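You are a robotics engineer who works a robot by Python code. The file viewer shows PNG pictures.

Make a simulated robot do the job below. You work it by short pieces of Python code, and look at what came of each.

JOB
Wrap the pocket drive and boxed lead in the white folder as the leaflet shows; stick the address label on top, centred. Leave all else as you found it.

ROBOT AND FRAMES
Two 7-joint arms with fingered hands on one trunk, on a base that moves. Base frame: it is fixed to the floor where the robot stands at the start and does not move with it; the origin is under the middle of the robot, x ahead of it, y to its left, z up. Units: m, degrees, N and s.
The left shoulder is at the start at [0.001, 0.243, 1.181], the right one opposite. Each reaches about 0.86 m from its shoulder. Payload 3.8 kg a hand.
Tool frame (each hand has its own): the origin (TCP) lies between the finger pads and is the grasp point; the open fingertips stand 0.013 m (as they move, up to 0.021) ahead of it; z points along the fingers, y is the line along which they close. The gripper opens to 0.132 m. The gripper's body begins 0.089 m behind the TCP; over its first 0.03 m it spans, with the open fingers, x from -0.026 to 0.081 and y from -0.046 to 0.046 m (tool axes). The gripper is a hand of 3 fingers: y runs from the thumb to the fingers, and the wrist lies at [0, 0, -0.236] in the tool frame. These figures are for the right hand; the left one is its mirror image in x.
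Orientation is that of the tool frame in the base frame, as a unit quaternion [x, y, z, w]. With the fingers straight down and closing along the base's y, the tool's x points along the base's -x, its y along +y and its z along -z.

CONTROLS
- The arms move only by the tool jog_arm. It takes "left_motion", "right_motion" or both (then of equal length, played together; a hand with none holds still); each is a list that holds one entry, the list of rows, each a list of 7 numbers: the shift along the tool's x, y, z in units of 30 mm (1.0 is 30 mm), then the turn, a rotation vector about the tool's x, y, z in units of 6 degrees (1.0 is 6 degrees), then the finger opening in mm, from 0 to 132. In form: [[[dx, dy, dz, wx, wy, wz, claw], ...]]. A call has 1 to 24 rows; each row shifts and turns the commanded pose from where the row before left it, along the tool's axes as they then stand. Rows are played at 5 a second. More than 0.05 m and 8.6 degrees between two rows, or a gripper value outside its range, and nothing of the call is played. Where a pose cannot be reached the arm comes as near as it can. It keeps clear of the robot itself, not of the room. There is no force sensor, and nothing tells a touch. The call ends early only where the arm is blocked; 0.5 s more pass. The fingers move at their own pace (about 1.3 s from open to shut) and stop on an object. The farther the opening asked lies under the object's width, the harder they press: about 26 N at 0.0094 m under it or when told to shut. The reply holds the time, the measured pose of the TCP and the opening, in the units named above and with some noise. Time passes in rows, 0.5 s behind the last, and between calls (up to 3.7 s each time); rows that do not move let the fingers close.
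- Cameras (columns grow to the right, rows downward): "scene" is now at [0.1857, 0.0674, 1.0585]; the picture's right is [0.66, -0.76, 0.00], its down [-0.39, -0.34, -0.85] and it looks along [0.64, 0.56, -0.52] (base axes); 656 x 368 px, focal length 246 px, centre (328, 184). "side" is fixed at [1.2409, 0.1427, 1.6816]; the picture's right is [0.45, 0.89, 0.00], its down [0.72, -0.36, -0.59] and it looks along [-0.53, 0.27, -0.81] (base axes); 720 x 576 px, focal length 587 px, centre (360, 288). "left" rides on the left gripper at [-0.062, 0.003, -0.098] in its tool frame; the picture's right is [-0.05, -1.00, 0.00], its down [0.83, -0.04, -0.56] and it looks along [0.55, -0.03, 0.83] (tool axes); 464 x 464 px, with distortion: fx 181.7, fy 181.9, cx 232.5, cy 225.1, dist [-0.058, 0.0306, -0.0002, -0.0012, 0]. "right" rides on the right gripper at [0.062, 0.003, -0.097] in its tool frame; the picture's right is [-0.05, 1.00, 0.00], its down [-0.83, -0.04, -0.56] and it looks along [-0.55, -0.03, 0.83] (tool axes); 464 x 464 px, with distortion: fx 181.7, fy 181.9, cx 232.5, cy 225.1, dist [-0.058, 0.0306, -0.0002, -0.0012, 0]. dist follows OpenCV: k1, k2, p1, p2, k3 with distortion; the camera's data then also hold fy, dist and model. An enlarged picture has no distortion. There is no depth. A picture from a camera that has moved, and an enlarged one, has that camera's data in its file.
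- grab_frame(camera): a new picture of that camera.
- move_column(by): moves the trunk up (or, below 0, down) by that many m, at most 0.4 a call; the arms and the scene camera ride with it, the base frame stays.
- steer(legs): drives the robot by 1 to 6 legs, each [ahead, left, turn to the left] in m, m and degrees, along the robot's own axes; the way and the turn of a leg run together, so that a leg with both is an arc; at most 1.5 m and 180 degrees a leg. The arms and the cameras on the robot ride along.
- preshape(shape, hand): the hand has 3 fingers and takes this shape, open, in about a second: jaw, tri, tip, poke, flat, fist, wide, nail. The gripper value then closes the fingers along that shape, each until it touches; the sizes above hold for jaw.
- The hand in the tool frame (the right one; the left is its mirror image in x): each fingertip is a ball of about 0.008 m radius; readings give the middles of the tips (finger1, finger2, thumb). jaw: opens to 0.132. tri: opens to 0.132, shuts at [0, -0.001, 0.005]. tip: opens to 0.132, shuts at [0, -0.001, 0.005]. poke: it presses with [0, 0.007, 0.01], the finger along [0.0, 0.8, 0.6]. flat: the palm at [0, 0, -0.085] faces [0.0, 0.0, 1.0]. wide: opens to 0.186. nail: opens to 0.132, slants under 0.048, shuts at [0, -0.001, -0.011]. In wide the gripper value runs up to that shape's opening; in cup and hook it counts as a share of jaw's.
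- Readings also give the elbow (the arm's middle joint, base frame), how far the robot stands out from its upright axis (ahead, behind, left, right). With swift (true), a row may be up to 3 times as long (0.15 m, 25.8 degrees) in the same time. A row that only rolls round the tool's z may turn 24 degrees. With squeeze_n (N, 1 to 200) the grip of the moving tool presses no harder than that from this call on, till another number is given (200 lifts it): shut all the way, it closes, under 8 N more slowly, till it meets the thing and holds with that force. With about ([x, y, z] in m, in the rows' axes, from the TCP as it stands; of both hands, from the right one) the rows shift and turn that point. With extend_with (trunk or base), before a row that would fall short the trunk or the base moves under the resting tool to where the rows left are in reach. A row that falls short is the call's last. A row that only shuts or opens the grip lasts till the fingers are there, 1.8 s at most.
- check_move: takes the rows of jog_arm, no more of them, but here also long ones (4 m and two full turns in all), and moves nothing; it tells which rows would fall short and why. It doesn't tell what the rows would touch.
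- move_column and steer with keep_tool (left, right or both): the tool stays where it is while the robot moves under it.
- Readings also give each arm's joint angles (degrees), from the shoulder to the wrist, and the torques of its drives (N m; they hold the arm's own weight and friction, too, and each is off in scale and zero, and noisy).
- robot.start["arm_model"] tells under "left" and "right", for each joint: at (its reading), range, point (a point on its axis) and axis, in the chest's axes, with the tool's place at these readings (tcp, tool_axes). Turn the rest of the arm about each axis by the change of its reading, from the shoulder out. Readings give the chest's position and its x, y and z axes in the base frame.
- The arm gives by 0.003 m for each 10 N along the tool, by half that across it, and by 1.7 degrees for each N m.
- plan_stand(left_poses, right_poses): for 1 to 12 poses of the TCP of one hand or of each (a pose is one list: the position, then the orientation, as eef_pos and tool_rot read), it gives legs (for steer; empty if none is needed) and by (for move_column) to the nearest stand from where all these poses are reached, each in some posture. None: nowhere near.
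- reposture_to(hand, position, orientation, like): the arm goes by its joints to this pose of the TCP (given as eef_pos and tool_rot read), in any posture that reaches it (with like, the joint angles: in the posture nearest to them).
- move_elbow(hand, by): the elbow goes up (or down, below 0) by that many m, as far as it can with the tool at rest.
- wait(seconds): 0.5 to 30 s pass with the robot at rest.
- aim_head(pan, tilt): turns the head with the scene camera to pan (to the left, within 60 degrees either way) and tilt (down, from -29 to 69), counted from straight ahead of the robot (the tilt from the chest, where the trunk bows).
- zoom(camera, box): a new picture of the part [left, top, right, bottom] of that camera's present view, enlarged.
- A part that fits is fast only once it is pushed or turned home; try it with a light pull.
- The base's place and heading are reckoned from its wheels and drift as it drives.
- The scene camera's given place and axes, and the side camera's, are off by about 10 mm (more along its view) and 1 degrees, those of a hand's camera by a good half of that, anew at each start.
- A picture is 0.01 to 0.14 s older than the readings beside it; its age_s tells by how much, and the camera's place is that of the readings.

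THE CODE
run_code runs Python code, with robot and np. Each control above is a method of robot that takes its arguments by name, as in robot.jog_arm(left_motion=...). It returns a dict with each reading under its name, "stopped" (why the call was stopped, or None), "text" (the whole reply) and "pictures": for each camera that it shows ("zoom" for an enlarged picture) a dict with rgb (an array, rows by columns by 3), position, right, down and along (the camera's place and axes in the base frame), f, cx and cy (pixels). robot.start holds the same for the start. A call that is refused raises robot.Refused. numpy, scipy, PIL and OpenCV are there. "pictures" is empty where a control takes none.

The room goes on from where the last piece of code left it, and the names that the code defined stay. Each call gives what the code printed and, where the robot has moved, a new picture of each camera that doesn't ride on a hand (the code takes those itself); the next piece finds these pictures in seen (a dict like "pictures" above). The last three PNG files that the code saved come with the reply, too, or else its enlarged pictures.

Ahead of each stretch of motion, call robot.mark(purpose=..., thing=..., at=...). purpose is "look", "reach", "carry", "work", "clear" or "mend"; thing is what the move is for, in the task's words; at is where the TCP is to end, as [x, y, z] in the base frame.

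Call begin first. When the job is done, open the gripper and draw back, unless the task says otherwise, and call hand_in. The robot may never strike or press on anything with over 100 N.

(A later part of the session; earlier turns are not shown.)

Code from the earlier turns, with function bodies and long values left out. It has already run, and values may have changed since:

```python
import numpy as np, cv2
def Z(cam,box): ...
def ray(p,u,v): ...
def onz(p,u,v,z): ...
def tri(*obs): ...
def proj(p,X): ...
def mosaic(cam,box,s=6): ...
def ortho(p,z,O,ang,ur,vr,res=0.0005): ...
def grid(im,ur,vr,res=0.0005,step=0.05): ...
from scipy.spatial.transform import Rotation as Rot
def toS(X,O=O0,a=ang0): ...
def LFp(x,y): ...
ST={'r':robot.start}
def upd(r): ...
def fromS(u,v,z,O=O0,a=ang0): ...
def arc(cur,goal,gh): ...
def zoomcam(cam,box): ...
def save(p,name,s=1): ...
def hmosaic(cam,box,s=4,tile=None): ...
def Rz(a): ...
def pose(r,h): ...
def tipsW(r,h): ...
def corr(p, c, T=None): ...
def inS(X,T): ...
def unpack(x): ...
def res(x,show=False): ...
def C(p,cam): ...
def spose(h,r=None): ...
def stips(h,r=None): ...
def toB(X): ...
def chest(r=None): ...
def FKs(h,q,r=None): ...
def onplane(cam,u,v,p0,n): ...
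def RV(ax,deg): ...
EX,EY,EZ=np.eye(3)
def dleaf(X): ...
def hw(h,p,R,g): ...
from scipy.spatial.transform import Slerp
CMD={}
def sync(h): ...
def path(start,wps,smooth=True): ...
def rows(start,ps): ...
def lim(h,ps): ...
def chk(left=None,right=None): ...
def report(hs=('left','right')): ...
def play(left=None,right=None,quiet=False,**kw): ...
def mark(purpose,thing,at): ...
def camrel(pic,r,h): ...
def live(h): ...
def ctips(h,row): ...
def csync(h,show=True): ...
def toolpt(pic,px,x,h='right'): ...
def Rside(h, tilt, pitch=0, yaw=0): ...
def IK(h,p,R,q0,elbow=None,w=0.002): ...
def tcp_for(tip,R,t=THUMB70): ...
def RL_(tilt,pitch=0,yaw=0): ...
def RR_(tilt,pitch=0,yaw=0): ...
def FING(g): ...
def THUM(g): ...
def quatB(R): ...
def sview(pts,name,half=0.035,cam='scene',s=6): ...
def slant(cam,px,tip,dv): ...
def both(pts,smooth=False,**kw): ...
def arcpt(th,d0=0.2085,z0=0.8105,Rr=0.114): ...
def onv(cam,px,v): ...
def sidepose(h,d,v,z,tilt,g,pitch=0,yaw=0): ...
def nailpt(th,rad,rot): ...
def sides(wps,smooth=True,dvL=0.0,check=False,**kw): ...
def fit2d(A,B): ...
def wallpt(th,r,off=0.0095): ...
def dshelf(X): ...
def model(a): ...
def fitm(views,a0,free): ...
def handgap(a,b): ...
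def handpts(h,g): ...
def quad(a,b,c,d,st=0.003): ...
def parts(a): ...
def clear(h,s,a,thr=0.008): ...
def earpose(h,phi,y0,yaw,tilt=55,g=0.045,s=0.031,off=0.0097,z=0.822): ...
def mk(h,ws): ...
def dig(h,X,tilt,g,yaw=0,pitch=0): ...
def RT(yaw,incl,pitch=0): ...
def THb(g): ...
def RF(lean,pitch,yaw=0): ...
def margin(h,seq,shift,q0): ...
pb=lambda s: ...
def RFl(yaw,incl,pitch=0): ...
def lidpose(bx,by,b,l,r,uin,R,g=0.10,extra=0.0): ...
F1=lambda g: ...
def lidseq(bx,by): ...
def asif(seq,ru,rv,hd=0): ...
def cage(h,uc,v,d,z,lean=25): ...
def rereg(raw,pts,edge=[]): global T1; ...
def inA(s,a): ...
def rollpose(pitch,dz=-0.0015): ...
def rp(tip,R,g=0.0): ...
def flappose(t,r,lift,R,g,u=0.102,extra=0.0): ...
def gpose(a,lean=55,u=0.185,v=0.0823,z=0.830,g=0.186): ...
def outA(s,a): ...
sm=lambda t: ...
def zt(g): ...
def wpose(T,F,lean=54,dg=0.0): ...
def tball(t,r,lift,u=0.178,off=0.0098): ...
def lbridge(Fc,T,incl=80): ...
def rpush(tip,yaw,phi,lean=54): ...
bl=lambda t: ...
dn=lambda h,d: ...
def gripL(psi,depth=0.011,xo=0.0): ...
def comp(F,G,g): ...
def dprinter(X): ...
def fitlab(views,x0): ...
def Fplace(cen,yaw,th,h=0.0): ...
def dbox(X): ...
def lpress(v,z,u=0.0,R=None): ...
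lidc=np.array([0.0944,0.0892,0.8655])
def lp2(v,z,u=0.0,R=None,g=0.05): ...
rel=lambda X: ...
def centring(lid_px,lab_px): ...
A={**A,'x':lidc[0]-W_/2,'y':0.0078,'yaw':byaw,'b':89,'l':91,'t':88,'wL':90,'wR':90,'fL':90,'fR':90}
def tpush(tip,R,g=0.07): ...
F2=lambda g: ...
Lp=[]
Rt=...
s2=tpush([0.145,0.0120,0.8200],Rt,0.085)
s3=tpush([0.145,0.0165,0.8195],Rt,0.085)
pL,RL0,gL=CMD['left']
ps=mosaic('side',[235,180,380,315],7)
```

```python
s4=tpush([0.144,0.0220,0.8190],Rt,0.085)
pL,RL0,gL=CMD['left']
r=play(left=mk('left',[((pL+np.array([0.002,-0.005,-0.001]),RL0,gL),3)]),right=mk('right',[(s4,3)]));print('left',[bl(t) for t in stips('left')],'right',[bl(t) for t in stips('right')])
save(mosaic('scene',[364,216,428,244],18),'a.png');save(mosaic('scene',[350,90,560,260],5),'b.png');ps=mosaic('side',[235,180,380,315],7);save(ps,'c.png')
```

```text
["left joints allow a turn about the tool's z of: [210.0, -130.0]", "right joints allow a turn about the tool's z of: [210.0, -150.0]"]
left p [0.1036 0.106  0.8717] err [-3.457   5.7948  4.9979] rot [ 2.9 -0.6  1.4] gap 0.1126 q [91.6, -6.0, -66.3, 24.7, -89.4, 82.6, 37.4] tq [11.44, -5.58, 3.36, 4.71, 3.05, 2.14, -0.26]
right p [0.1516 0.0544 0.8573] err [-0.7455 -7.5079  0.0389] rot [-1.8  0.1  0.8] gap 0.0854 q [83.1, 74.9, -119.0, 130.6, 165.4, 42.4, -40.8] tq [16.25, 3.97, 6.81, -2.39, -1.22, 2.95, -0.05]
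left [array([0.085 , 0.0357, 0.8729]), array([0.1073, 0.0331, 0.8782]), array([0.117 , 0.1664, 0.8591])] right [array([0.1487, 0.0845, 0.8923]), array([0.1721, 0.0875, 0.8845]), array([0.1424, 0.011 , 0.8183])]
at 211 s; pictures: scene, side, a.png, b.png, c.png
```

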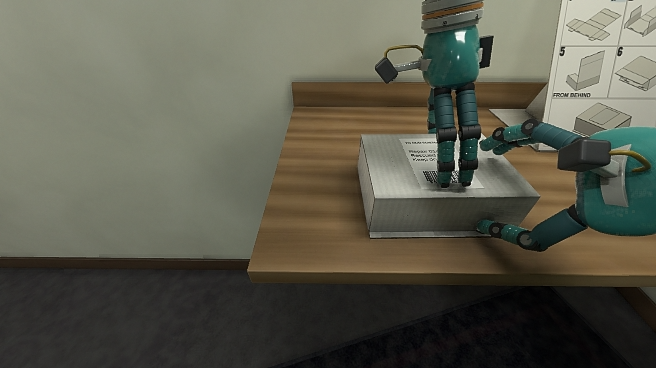

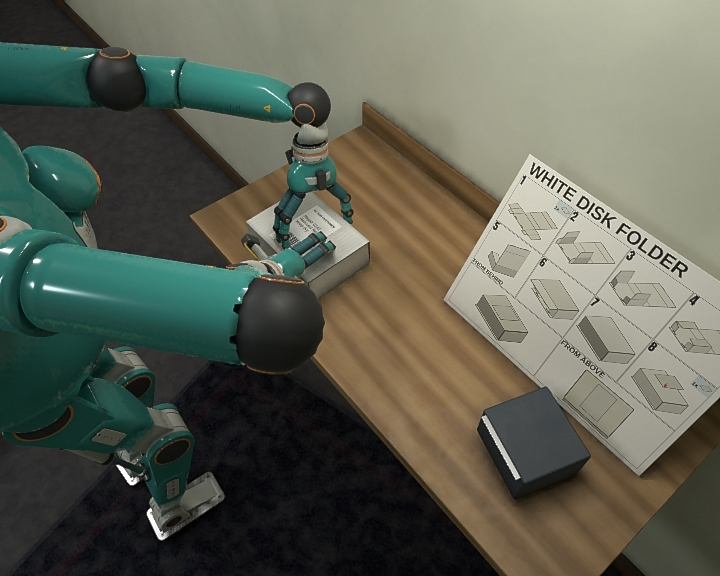

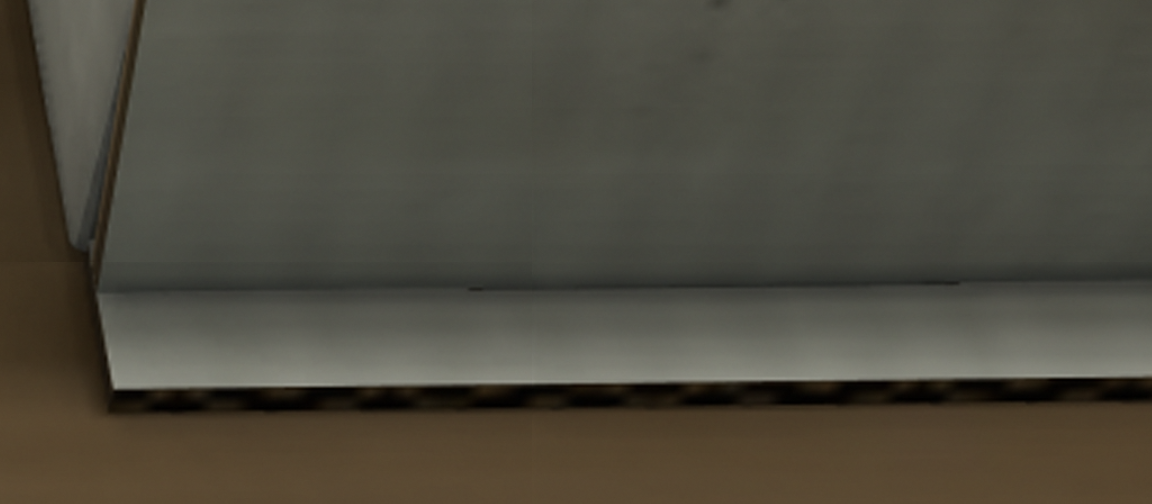

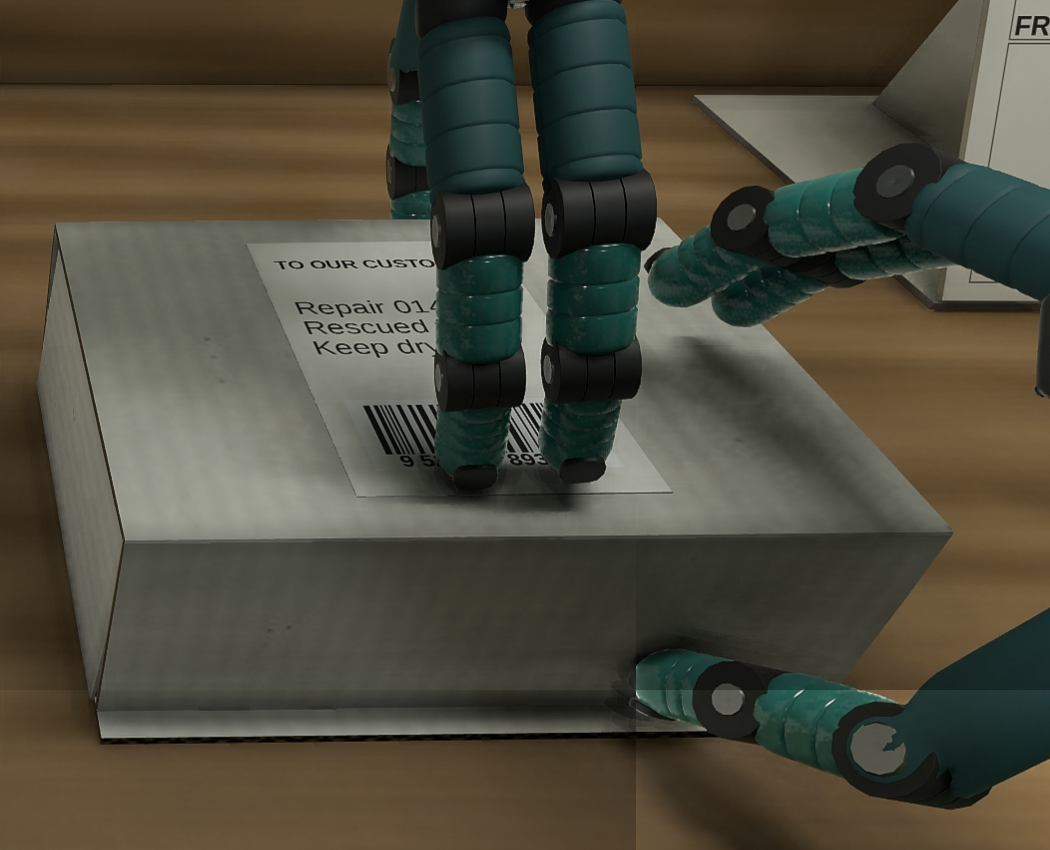

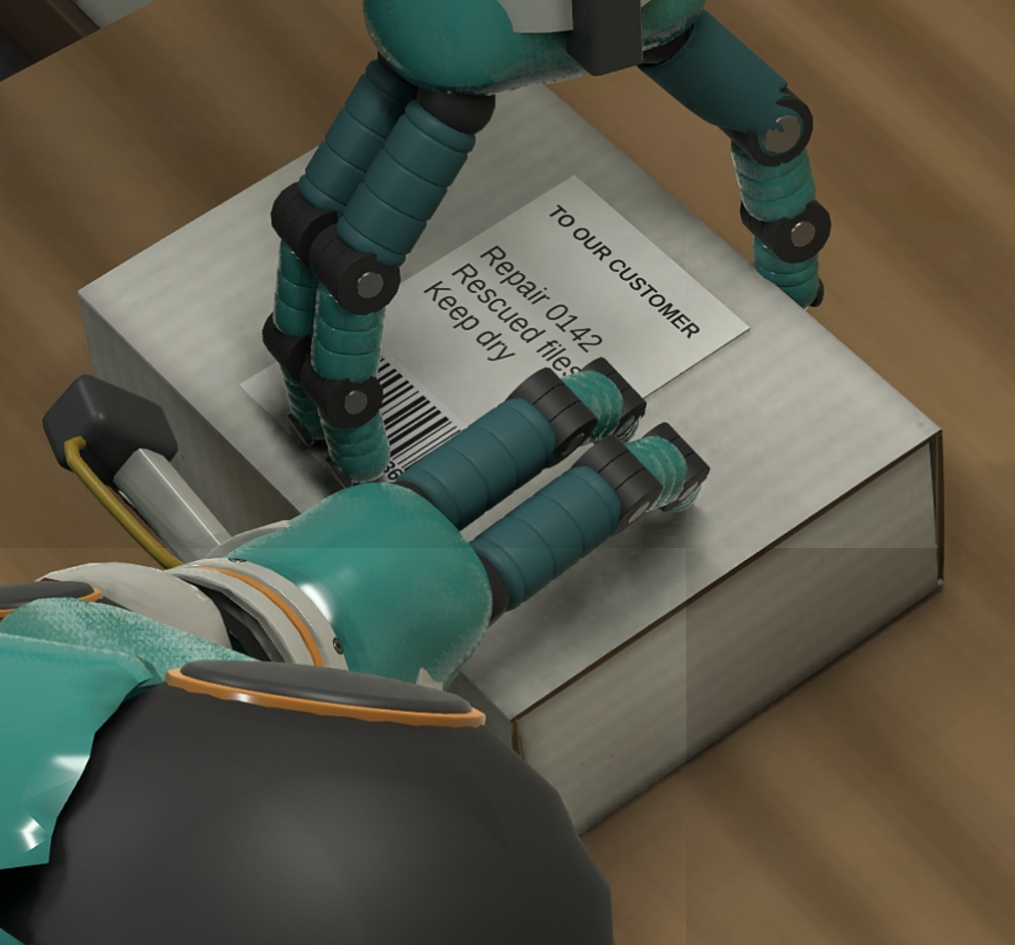

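```python
pL,RL0,gL=CMD['left'];pR,RR0,gR_=CMD['right']
L1=(pL+np.array([-0.003,0.0075,0.002]),RL0,gL+0.006)
L2_=(pL+np.array([-0.008,0.007,0.032]),RV(EX,3)@RL0,gL+0.012)
L3_=(np.array([-0.09,0.02,0.99]),RFl(8,62,4),0.12)
Lp=mk('left',[(L1,4),(L2_,4),(L3_,9)])
R1=(pR+np.array([0.001,-0.016,0.001]),RR0,gR_);R2=(pR+np.array([0.022,-0.034,0.016]),RR0,gR_);R3=(np.array([0.30,0.0,0.945]),RV(EZ,6)@RR0,0.11)
Rp=mk('right',[(R1,4),(R2,4),(R3,9)])
def dbox2(X):
    Y=(X-lidc-np.array([-0.002,0.007,0]))@RV(EZ,2.2);lo=np.array([-0.0965,-0.074,-0.065]);hi=np.array([0.0965,0.072,0]);return np.linalg.norm(np.maximum(np.maximum(lo-Y,Y-hi),0),axis=1)
for h,P_ in (('left',Lp),('right',Rp)): print([round((dbox2(hw(h,*s)[0])-hw(h,*s)[1]).min()*1000) for s in P_],lim(h,P_))
t_=robot.check_move(left_motion=[rows(CMD['left'],Lp)],right_motion=[rows(CMD['right'],Rp)])['text'];print(t_)
if t_.startswith('every'):
    mark('clear','white folder',R3[0])
    r=play(left=Lp,right=Rp)
    pc=mosaic('scene',[345,120,555,255],6);save(pc,'a.png');save(mosaic('scene',[360,218,530,248],8),'b.png');ps=mosaic('side',[235,175,385,315],7);save(ps,'c.png')
```

```text
[-10, -10, -7, -6, -5, -4, 2, 11, 21, 32, 43, 55, 65, 76, 93, 117, 144] (np.float64(0.039), np.float64(3.13), 17)
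[-8, -7, -3, 1, 6, 10, 15, 20, 25, 30, 35, 41, 51, 63, 78, 96, 116] (np.float64(0.0222), np.float64(0.67), 17)
every row is in reach
left fingertips at the last pose, as now bent (base frame): [[0.389, 0.192, 0.971], [0.408, 0.199, 0.983], [0.348, 0.319, 0.993]]
right fingertips at the last pose, as now bent (base frame): [[0.74, 0.364, 0.981], [0.76, 0.373, 0.973], [0.757, 0.294, 0.905]]
["left joints allow a turn about the tool's z of: [260.0, -100.0]", "right joints allow a turn about the tool's z of: [230.0, -180.0]"]
left p [-0.089   0.0143  0.9876] err [ 1.0119 -5.6549 -2.4   ] rot [ 2.  -0.3  0.6] gap 0.1207 q [71.0, 55.8, -54.7, 124.3, -99.3, 70.0, 88.5] tq [12.06, 4.05, 5.9, 0.2, 0.11, -0.4, -0.04]
right p [0.2994 0.0005 0.9439] err [-0.6477  0.5491 -1.1   ] rot [ 0.2 -0.1  0.1] gap 0.1085 q [93.0, 115.8, -125.0, 131.8, 142.9, 1.7, -36.2] tq [4.31, 1.91, 4.27, 0.77, -0.07, 0.59, 0.01]
at 215 s; pictures: scene, side, a.png, b.png, c.png
```

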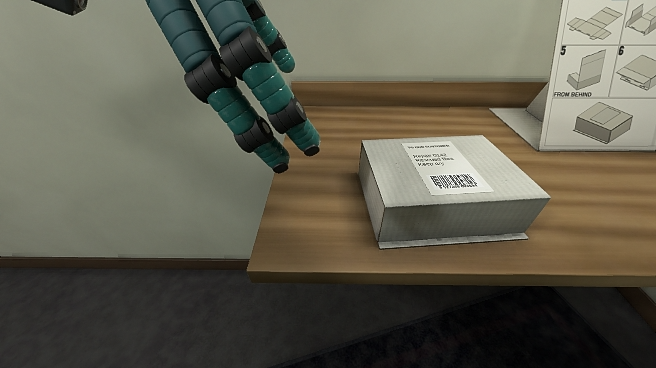

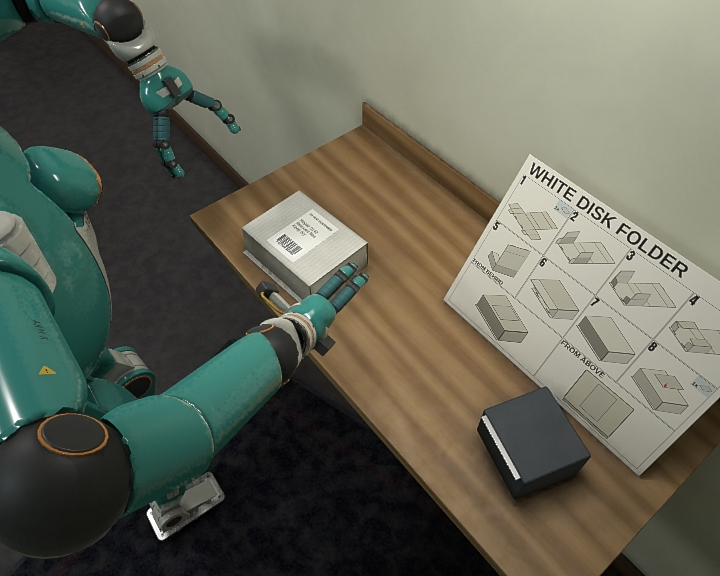

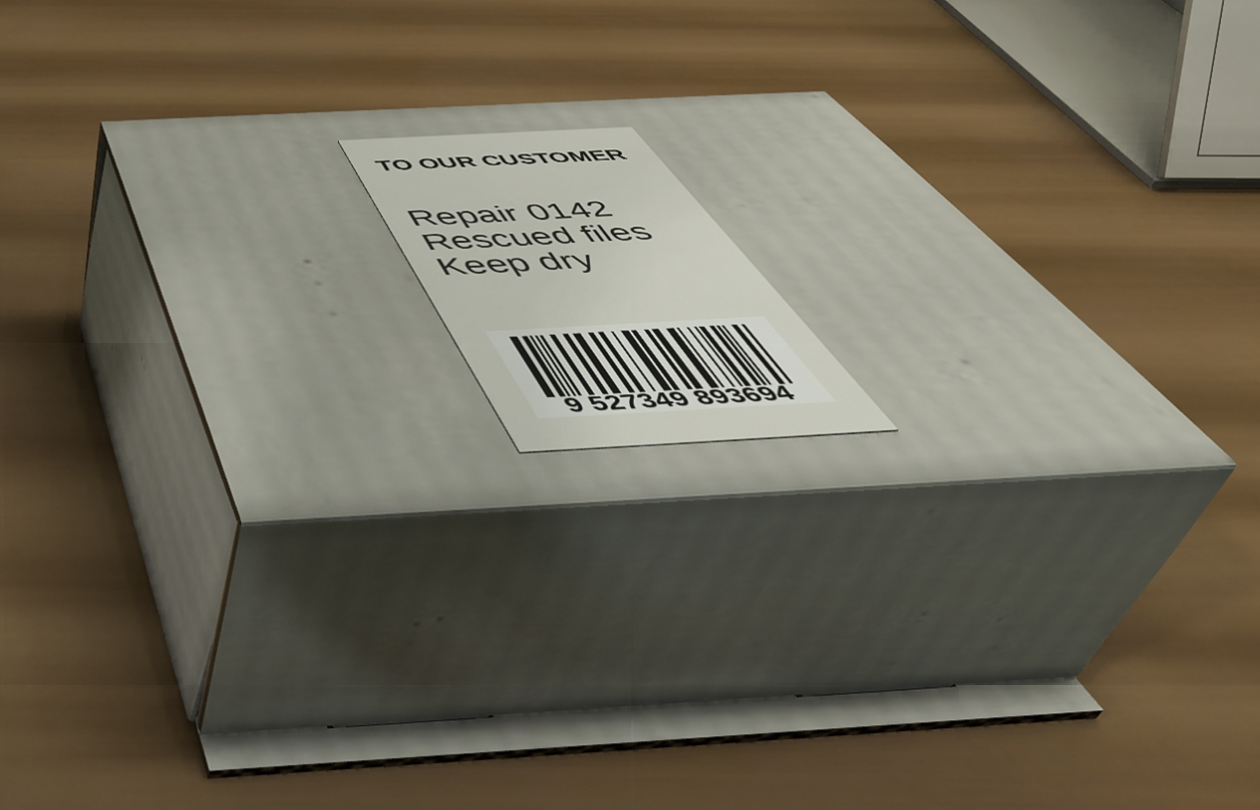

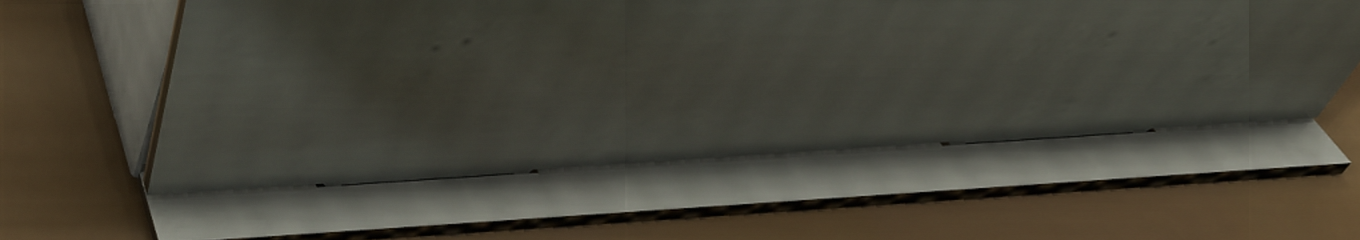

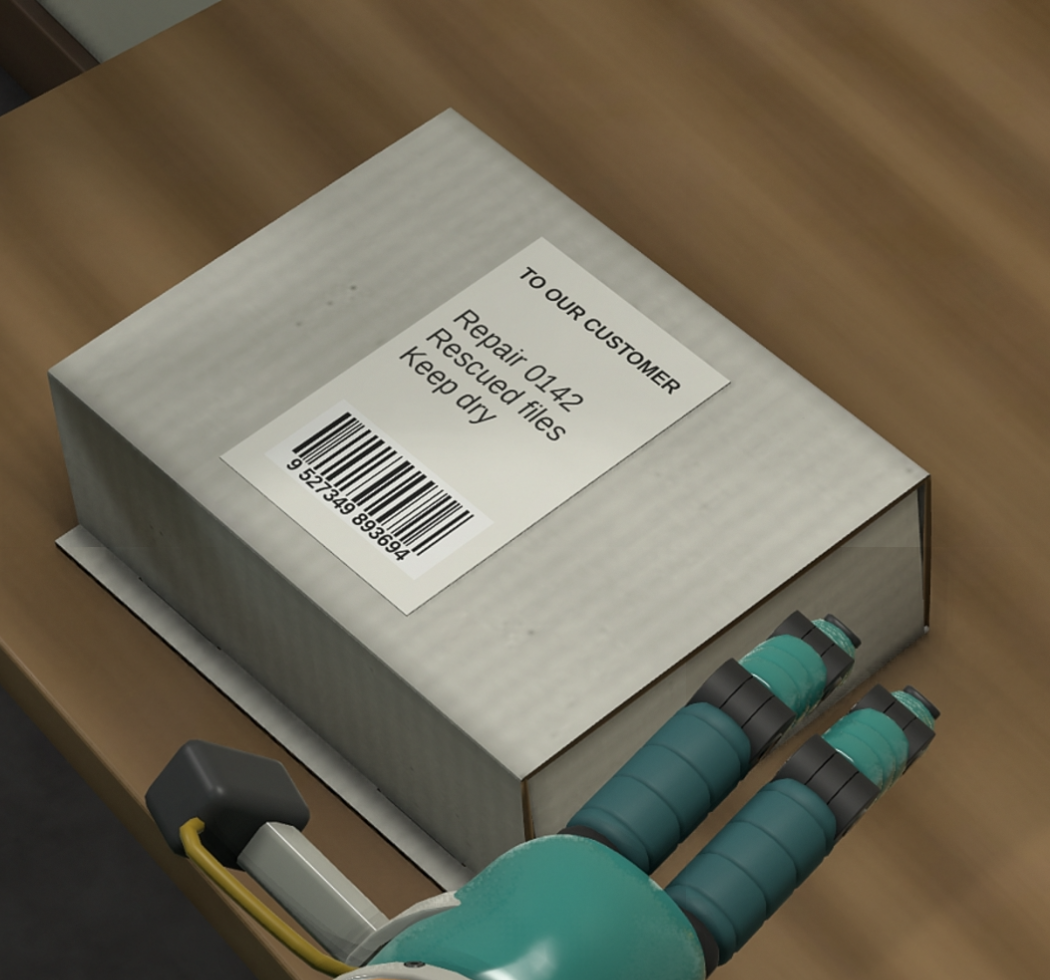

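```python
print('scene',centring([(241,523),(1235,464),(825,92),(102,123)],[(519,452),(898,430),(632,127),(338,141)]))
print('side',centring([(49,373),(522,780),(929,474),(450,108)],[(220,457),(407,613),(730,382),(543,237)]))
cs=C(ps,'side');cc=C(pc,'scene')
Af=fitm([(cs,dict(Llip=(56,541),Lend=(78,526),Lc3=(50,375),Rc3=(522,782),Rc2=(926,477),Lc2=(449,112),Rback=(926,629),Rwall_b=(917,487))),(cc,dict(Llip=(209,771),Rlip=(1102,710),Lend=(201,733),Rend=(1076,679),Lc3=(241,526),Rc3=(1233,467),Lc2=(103,127),Rc2=(824,96),Lwall_b=(108,153)))],A,['x','y','yaw','b','l','t','wL','wR'])
s0=robot.start['pictures']['side']['rgb'];s1_=robot.grab_frame(camera='side')['pictures']['side']['rgb']
save(np.hstack([s0,s1_]),'a.png')
save(mosaic('scene',[395,135,500,202],11),'b.png')
save(hmosaic('right',[60,0,330,230],4),'c.png')
print(ST['r']['left_finger_gap'],ST['r']['right_finger_gap'])
```

```text
scene (array([[-38.2, -56.7],
       [ 38. , -56.6],
       [ 37.7,  58. ],
       [-38.8,  57.5]], dtype=float32), array([-0.3,  0.5], dtype=float32))
side (array([[-40.3, -57.2],
       [ 35.2, -56.6],
       [ 35.6,  56.2],
       [-39.9,  56.3]], dtype=float32), array([-2.4, -0.4], dtype=float32))
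{'x': 0.0006, 'y': 0.0037, 'yaw': 5.2, 'wL': 90.0, 'wR': 89.8, 'eL': 87.9, 'eR': 90.2, 'fL': 90.0, 'fR': 90.0, 'b': 88.7, 'l': 91.3, 't': 86.1} max res 11.0
0.1207 0.1085
at 215 s; pictures: a.png, b.png, c.png
```

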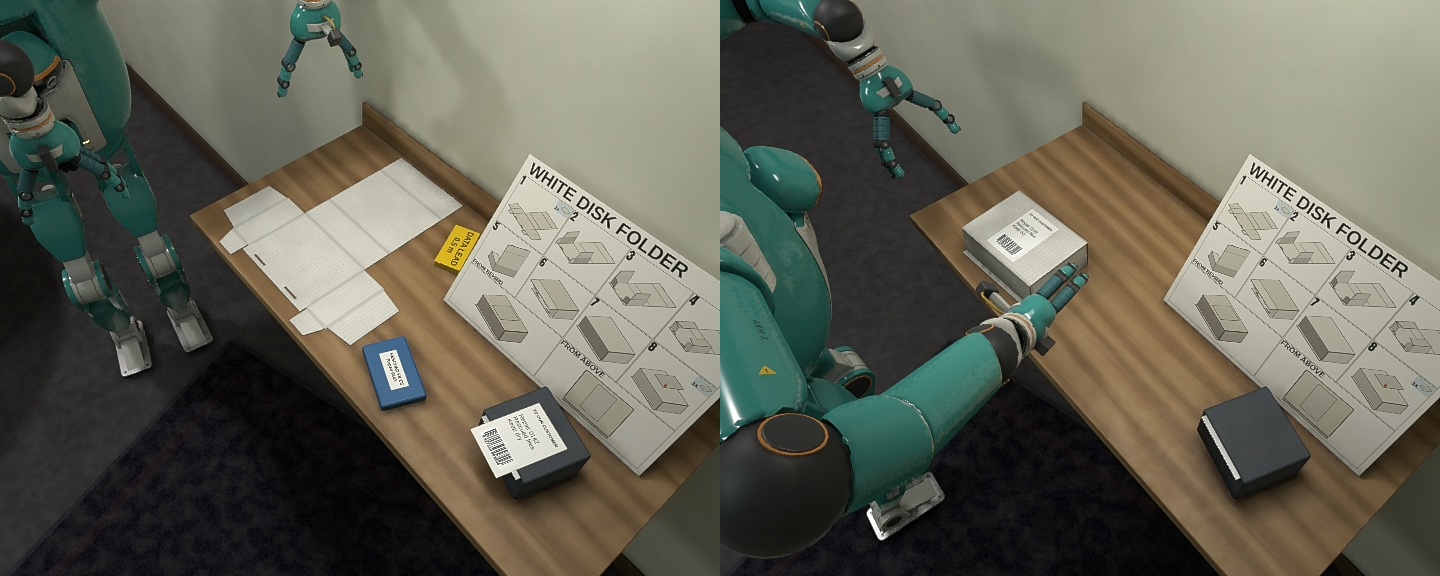

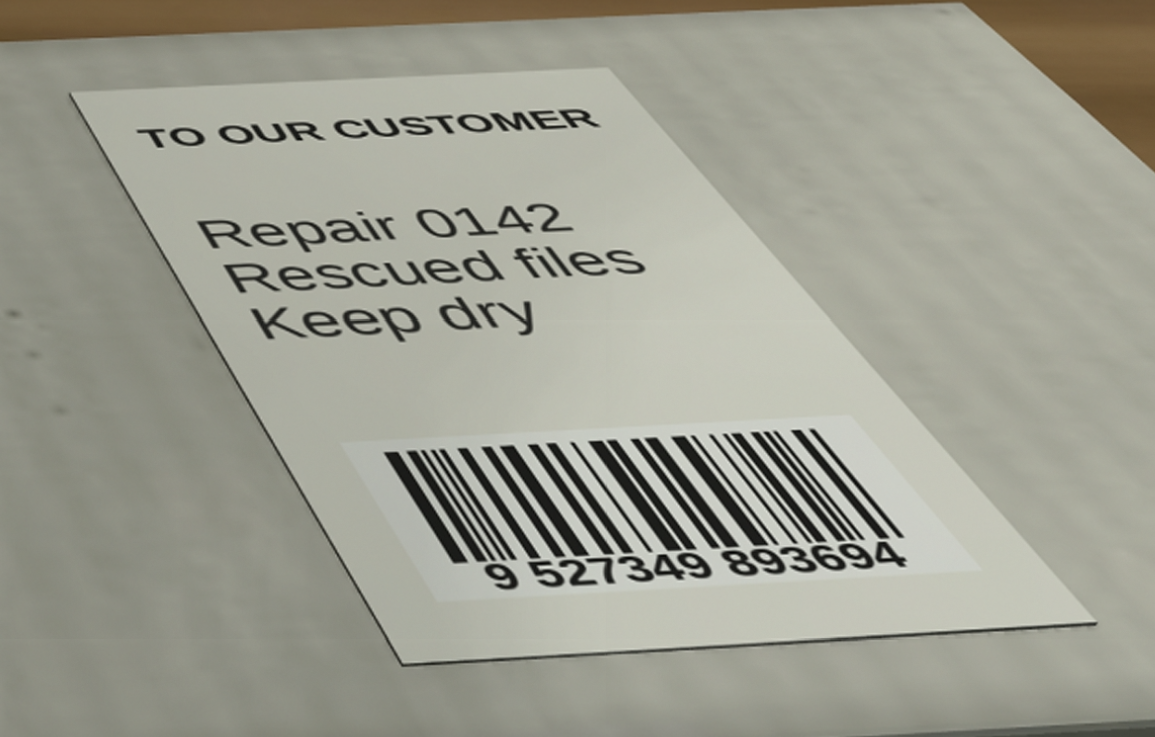

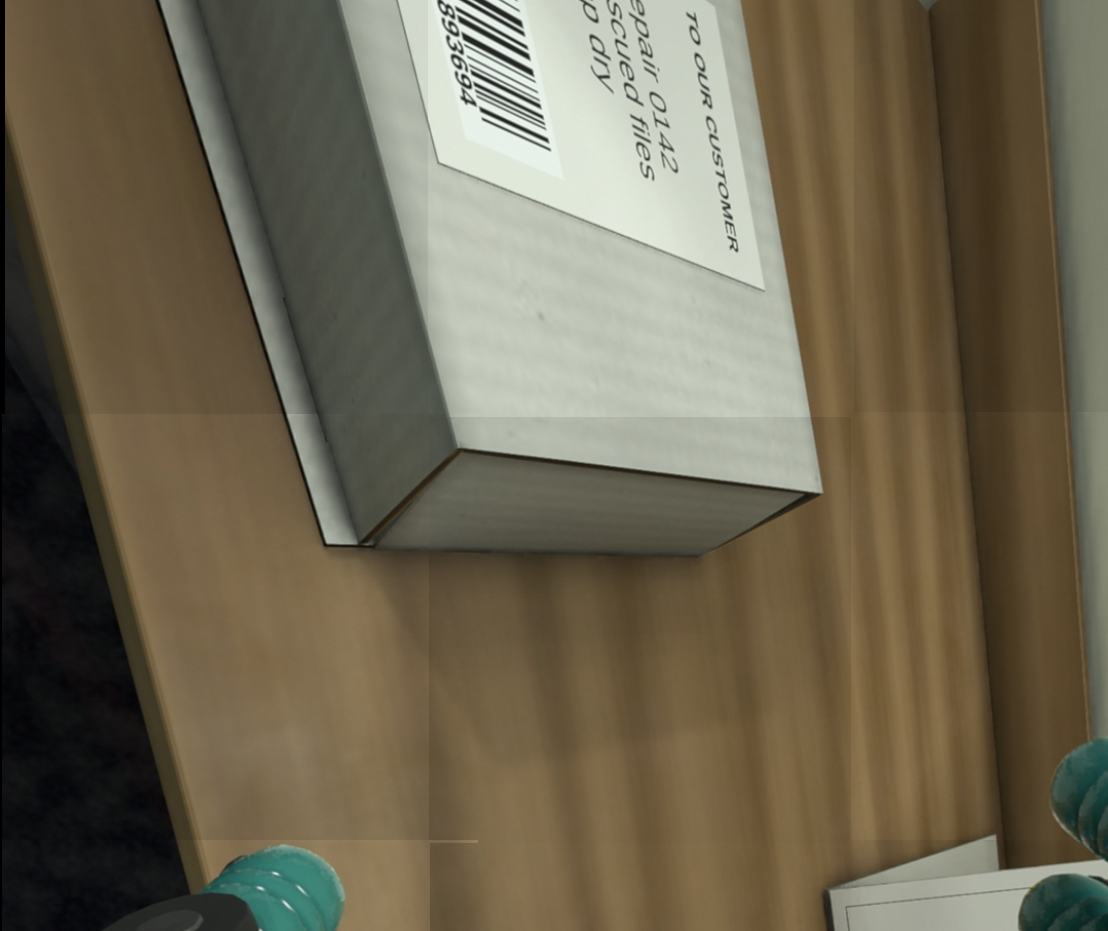

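Request:
hand_in()

```text
Handed in.
```

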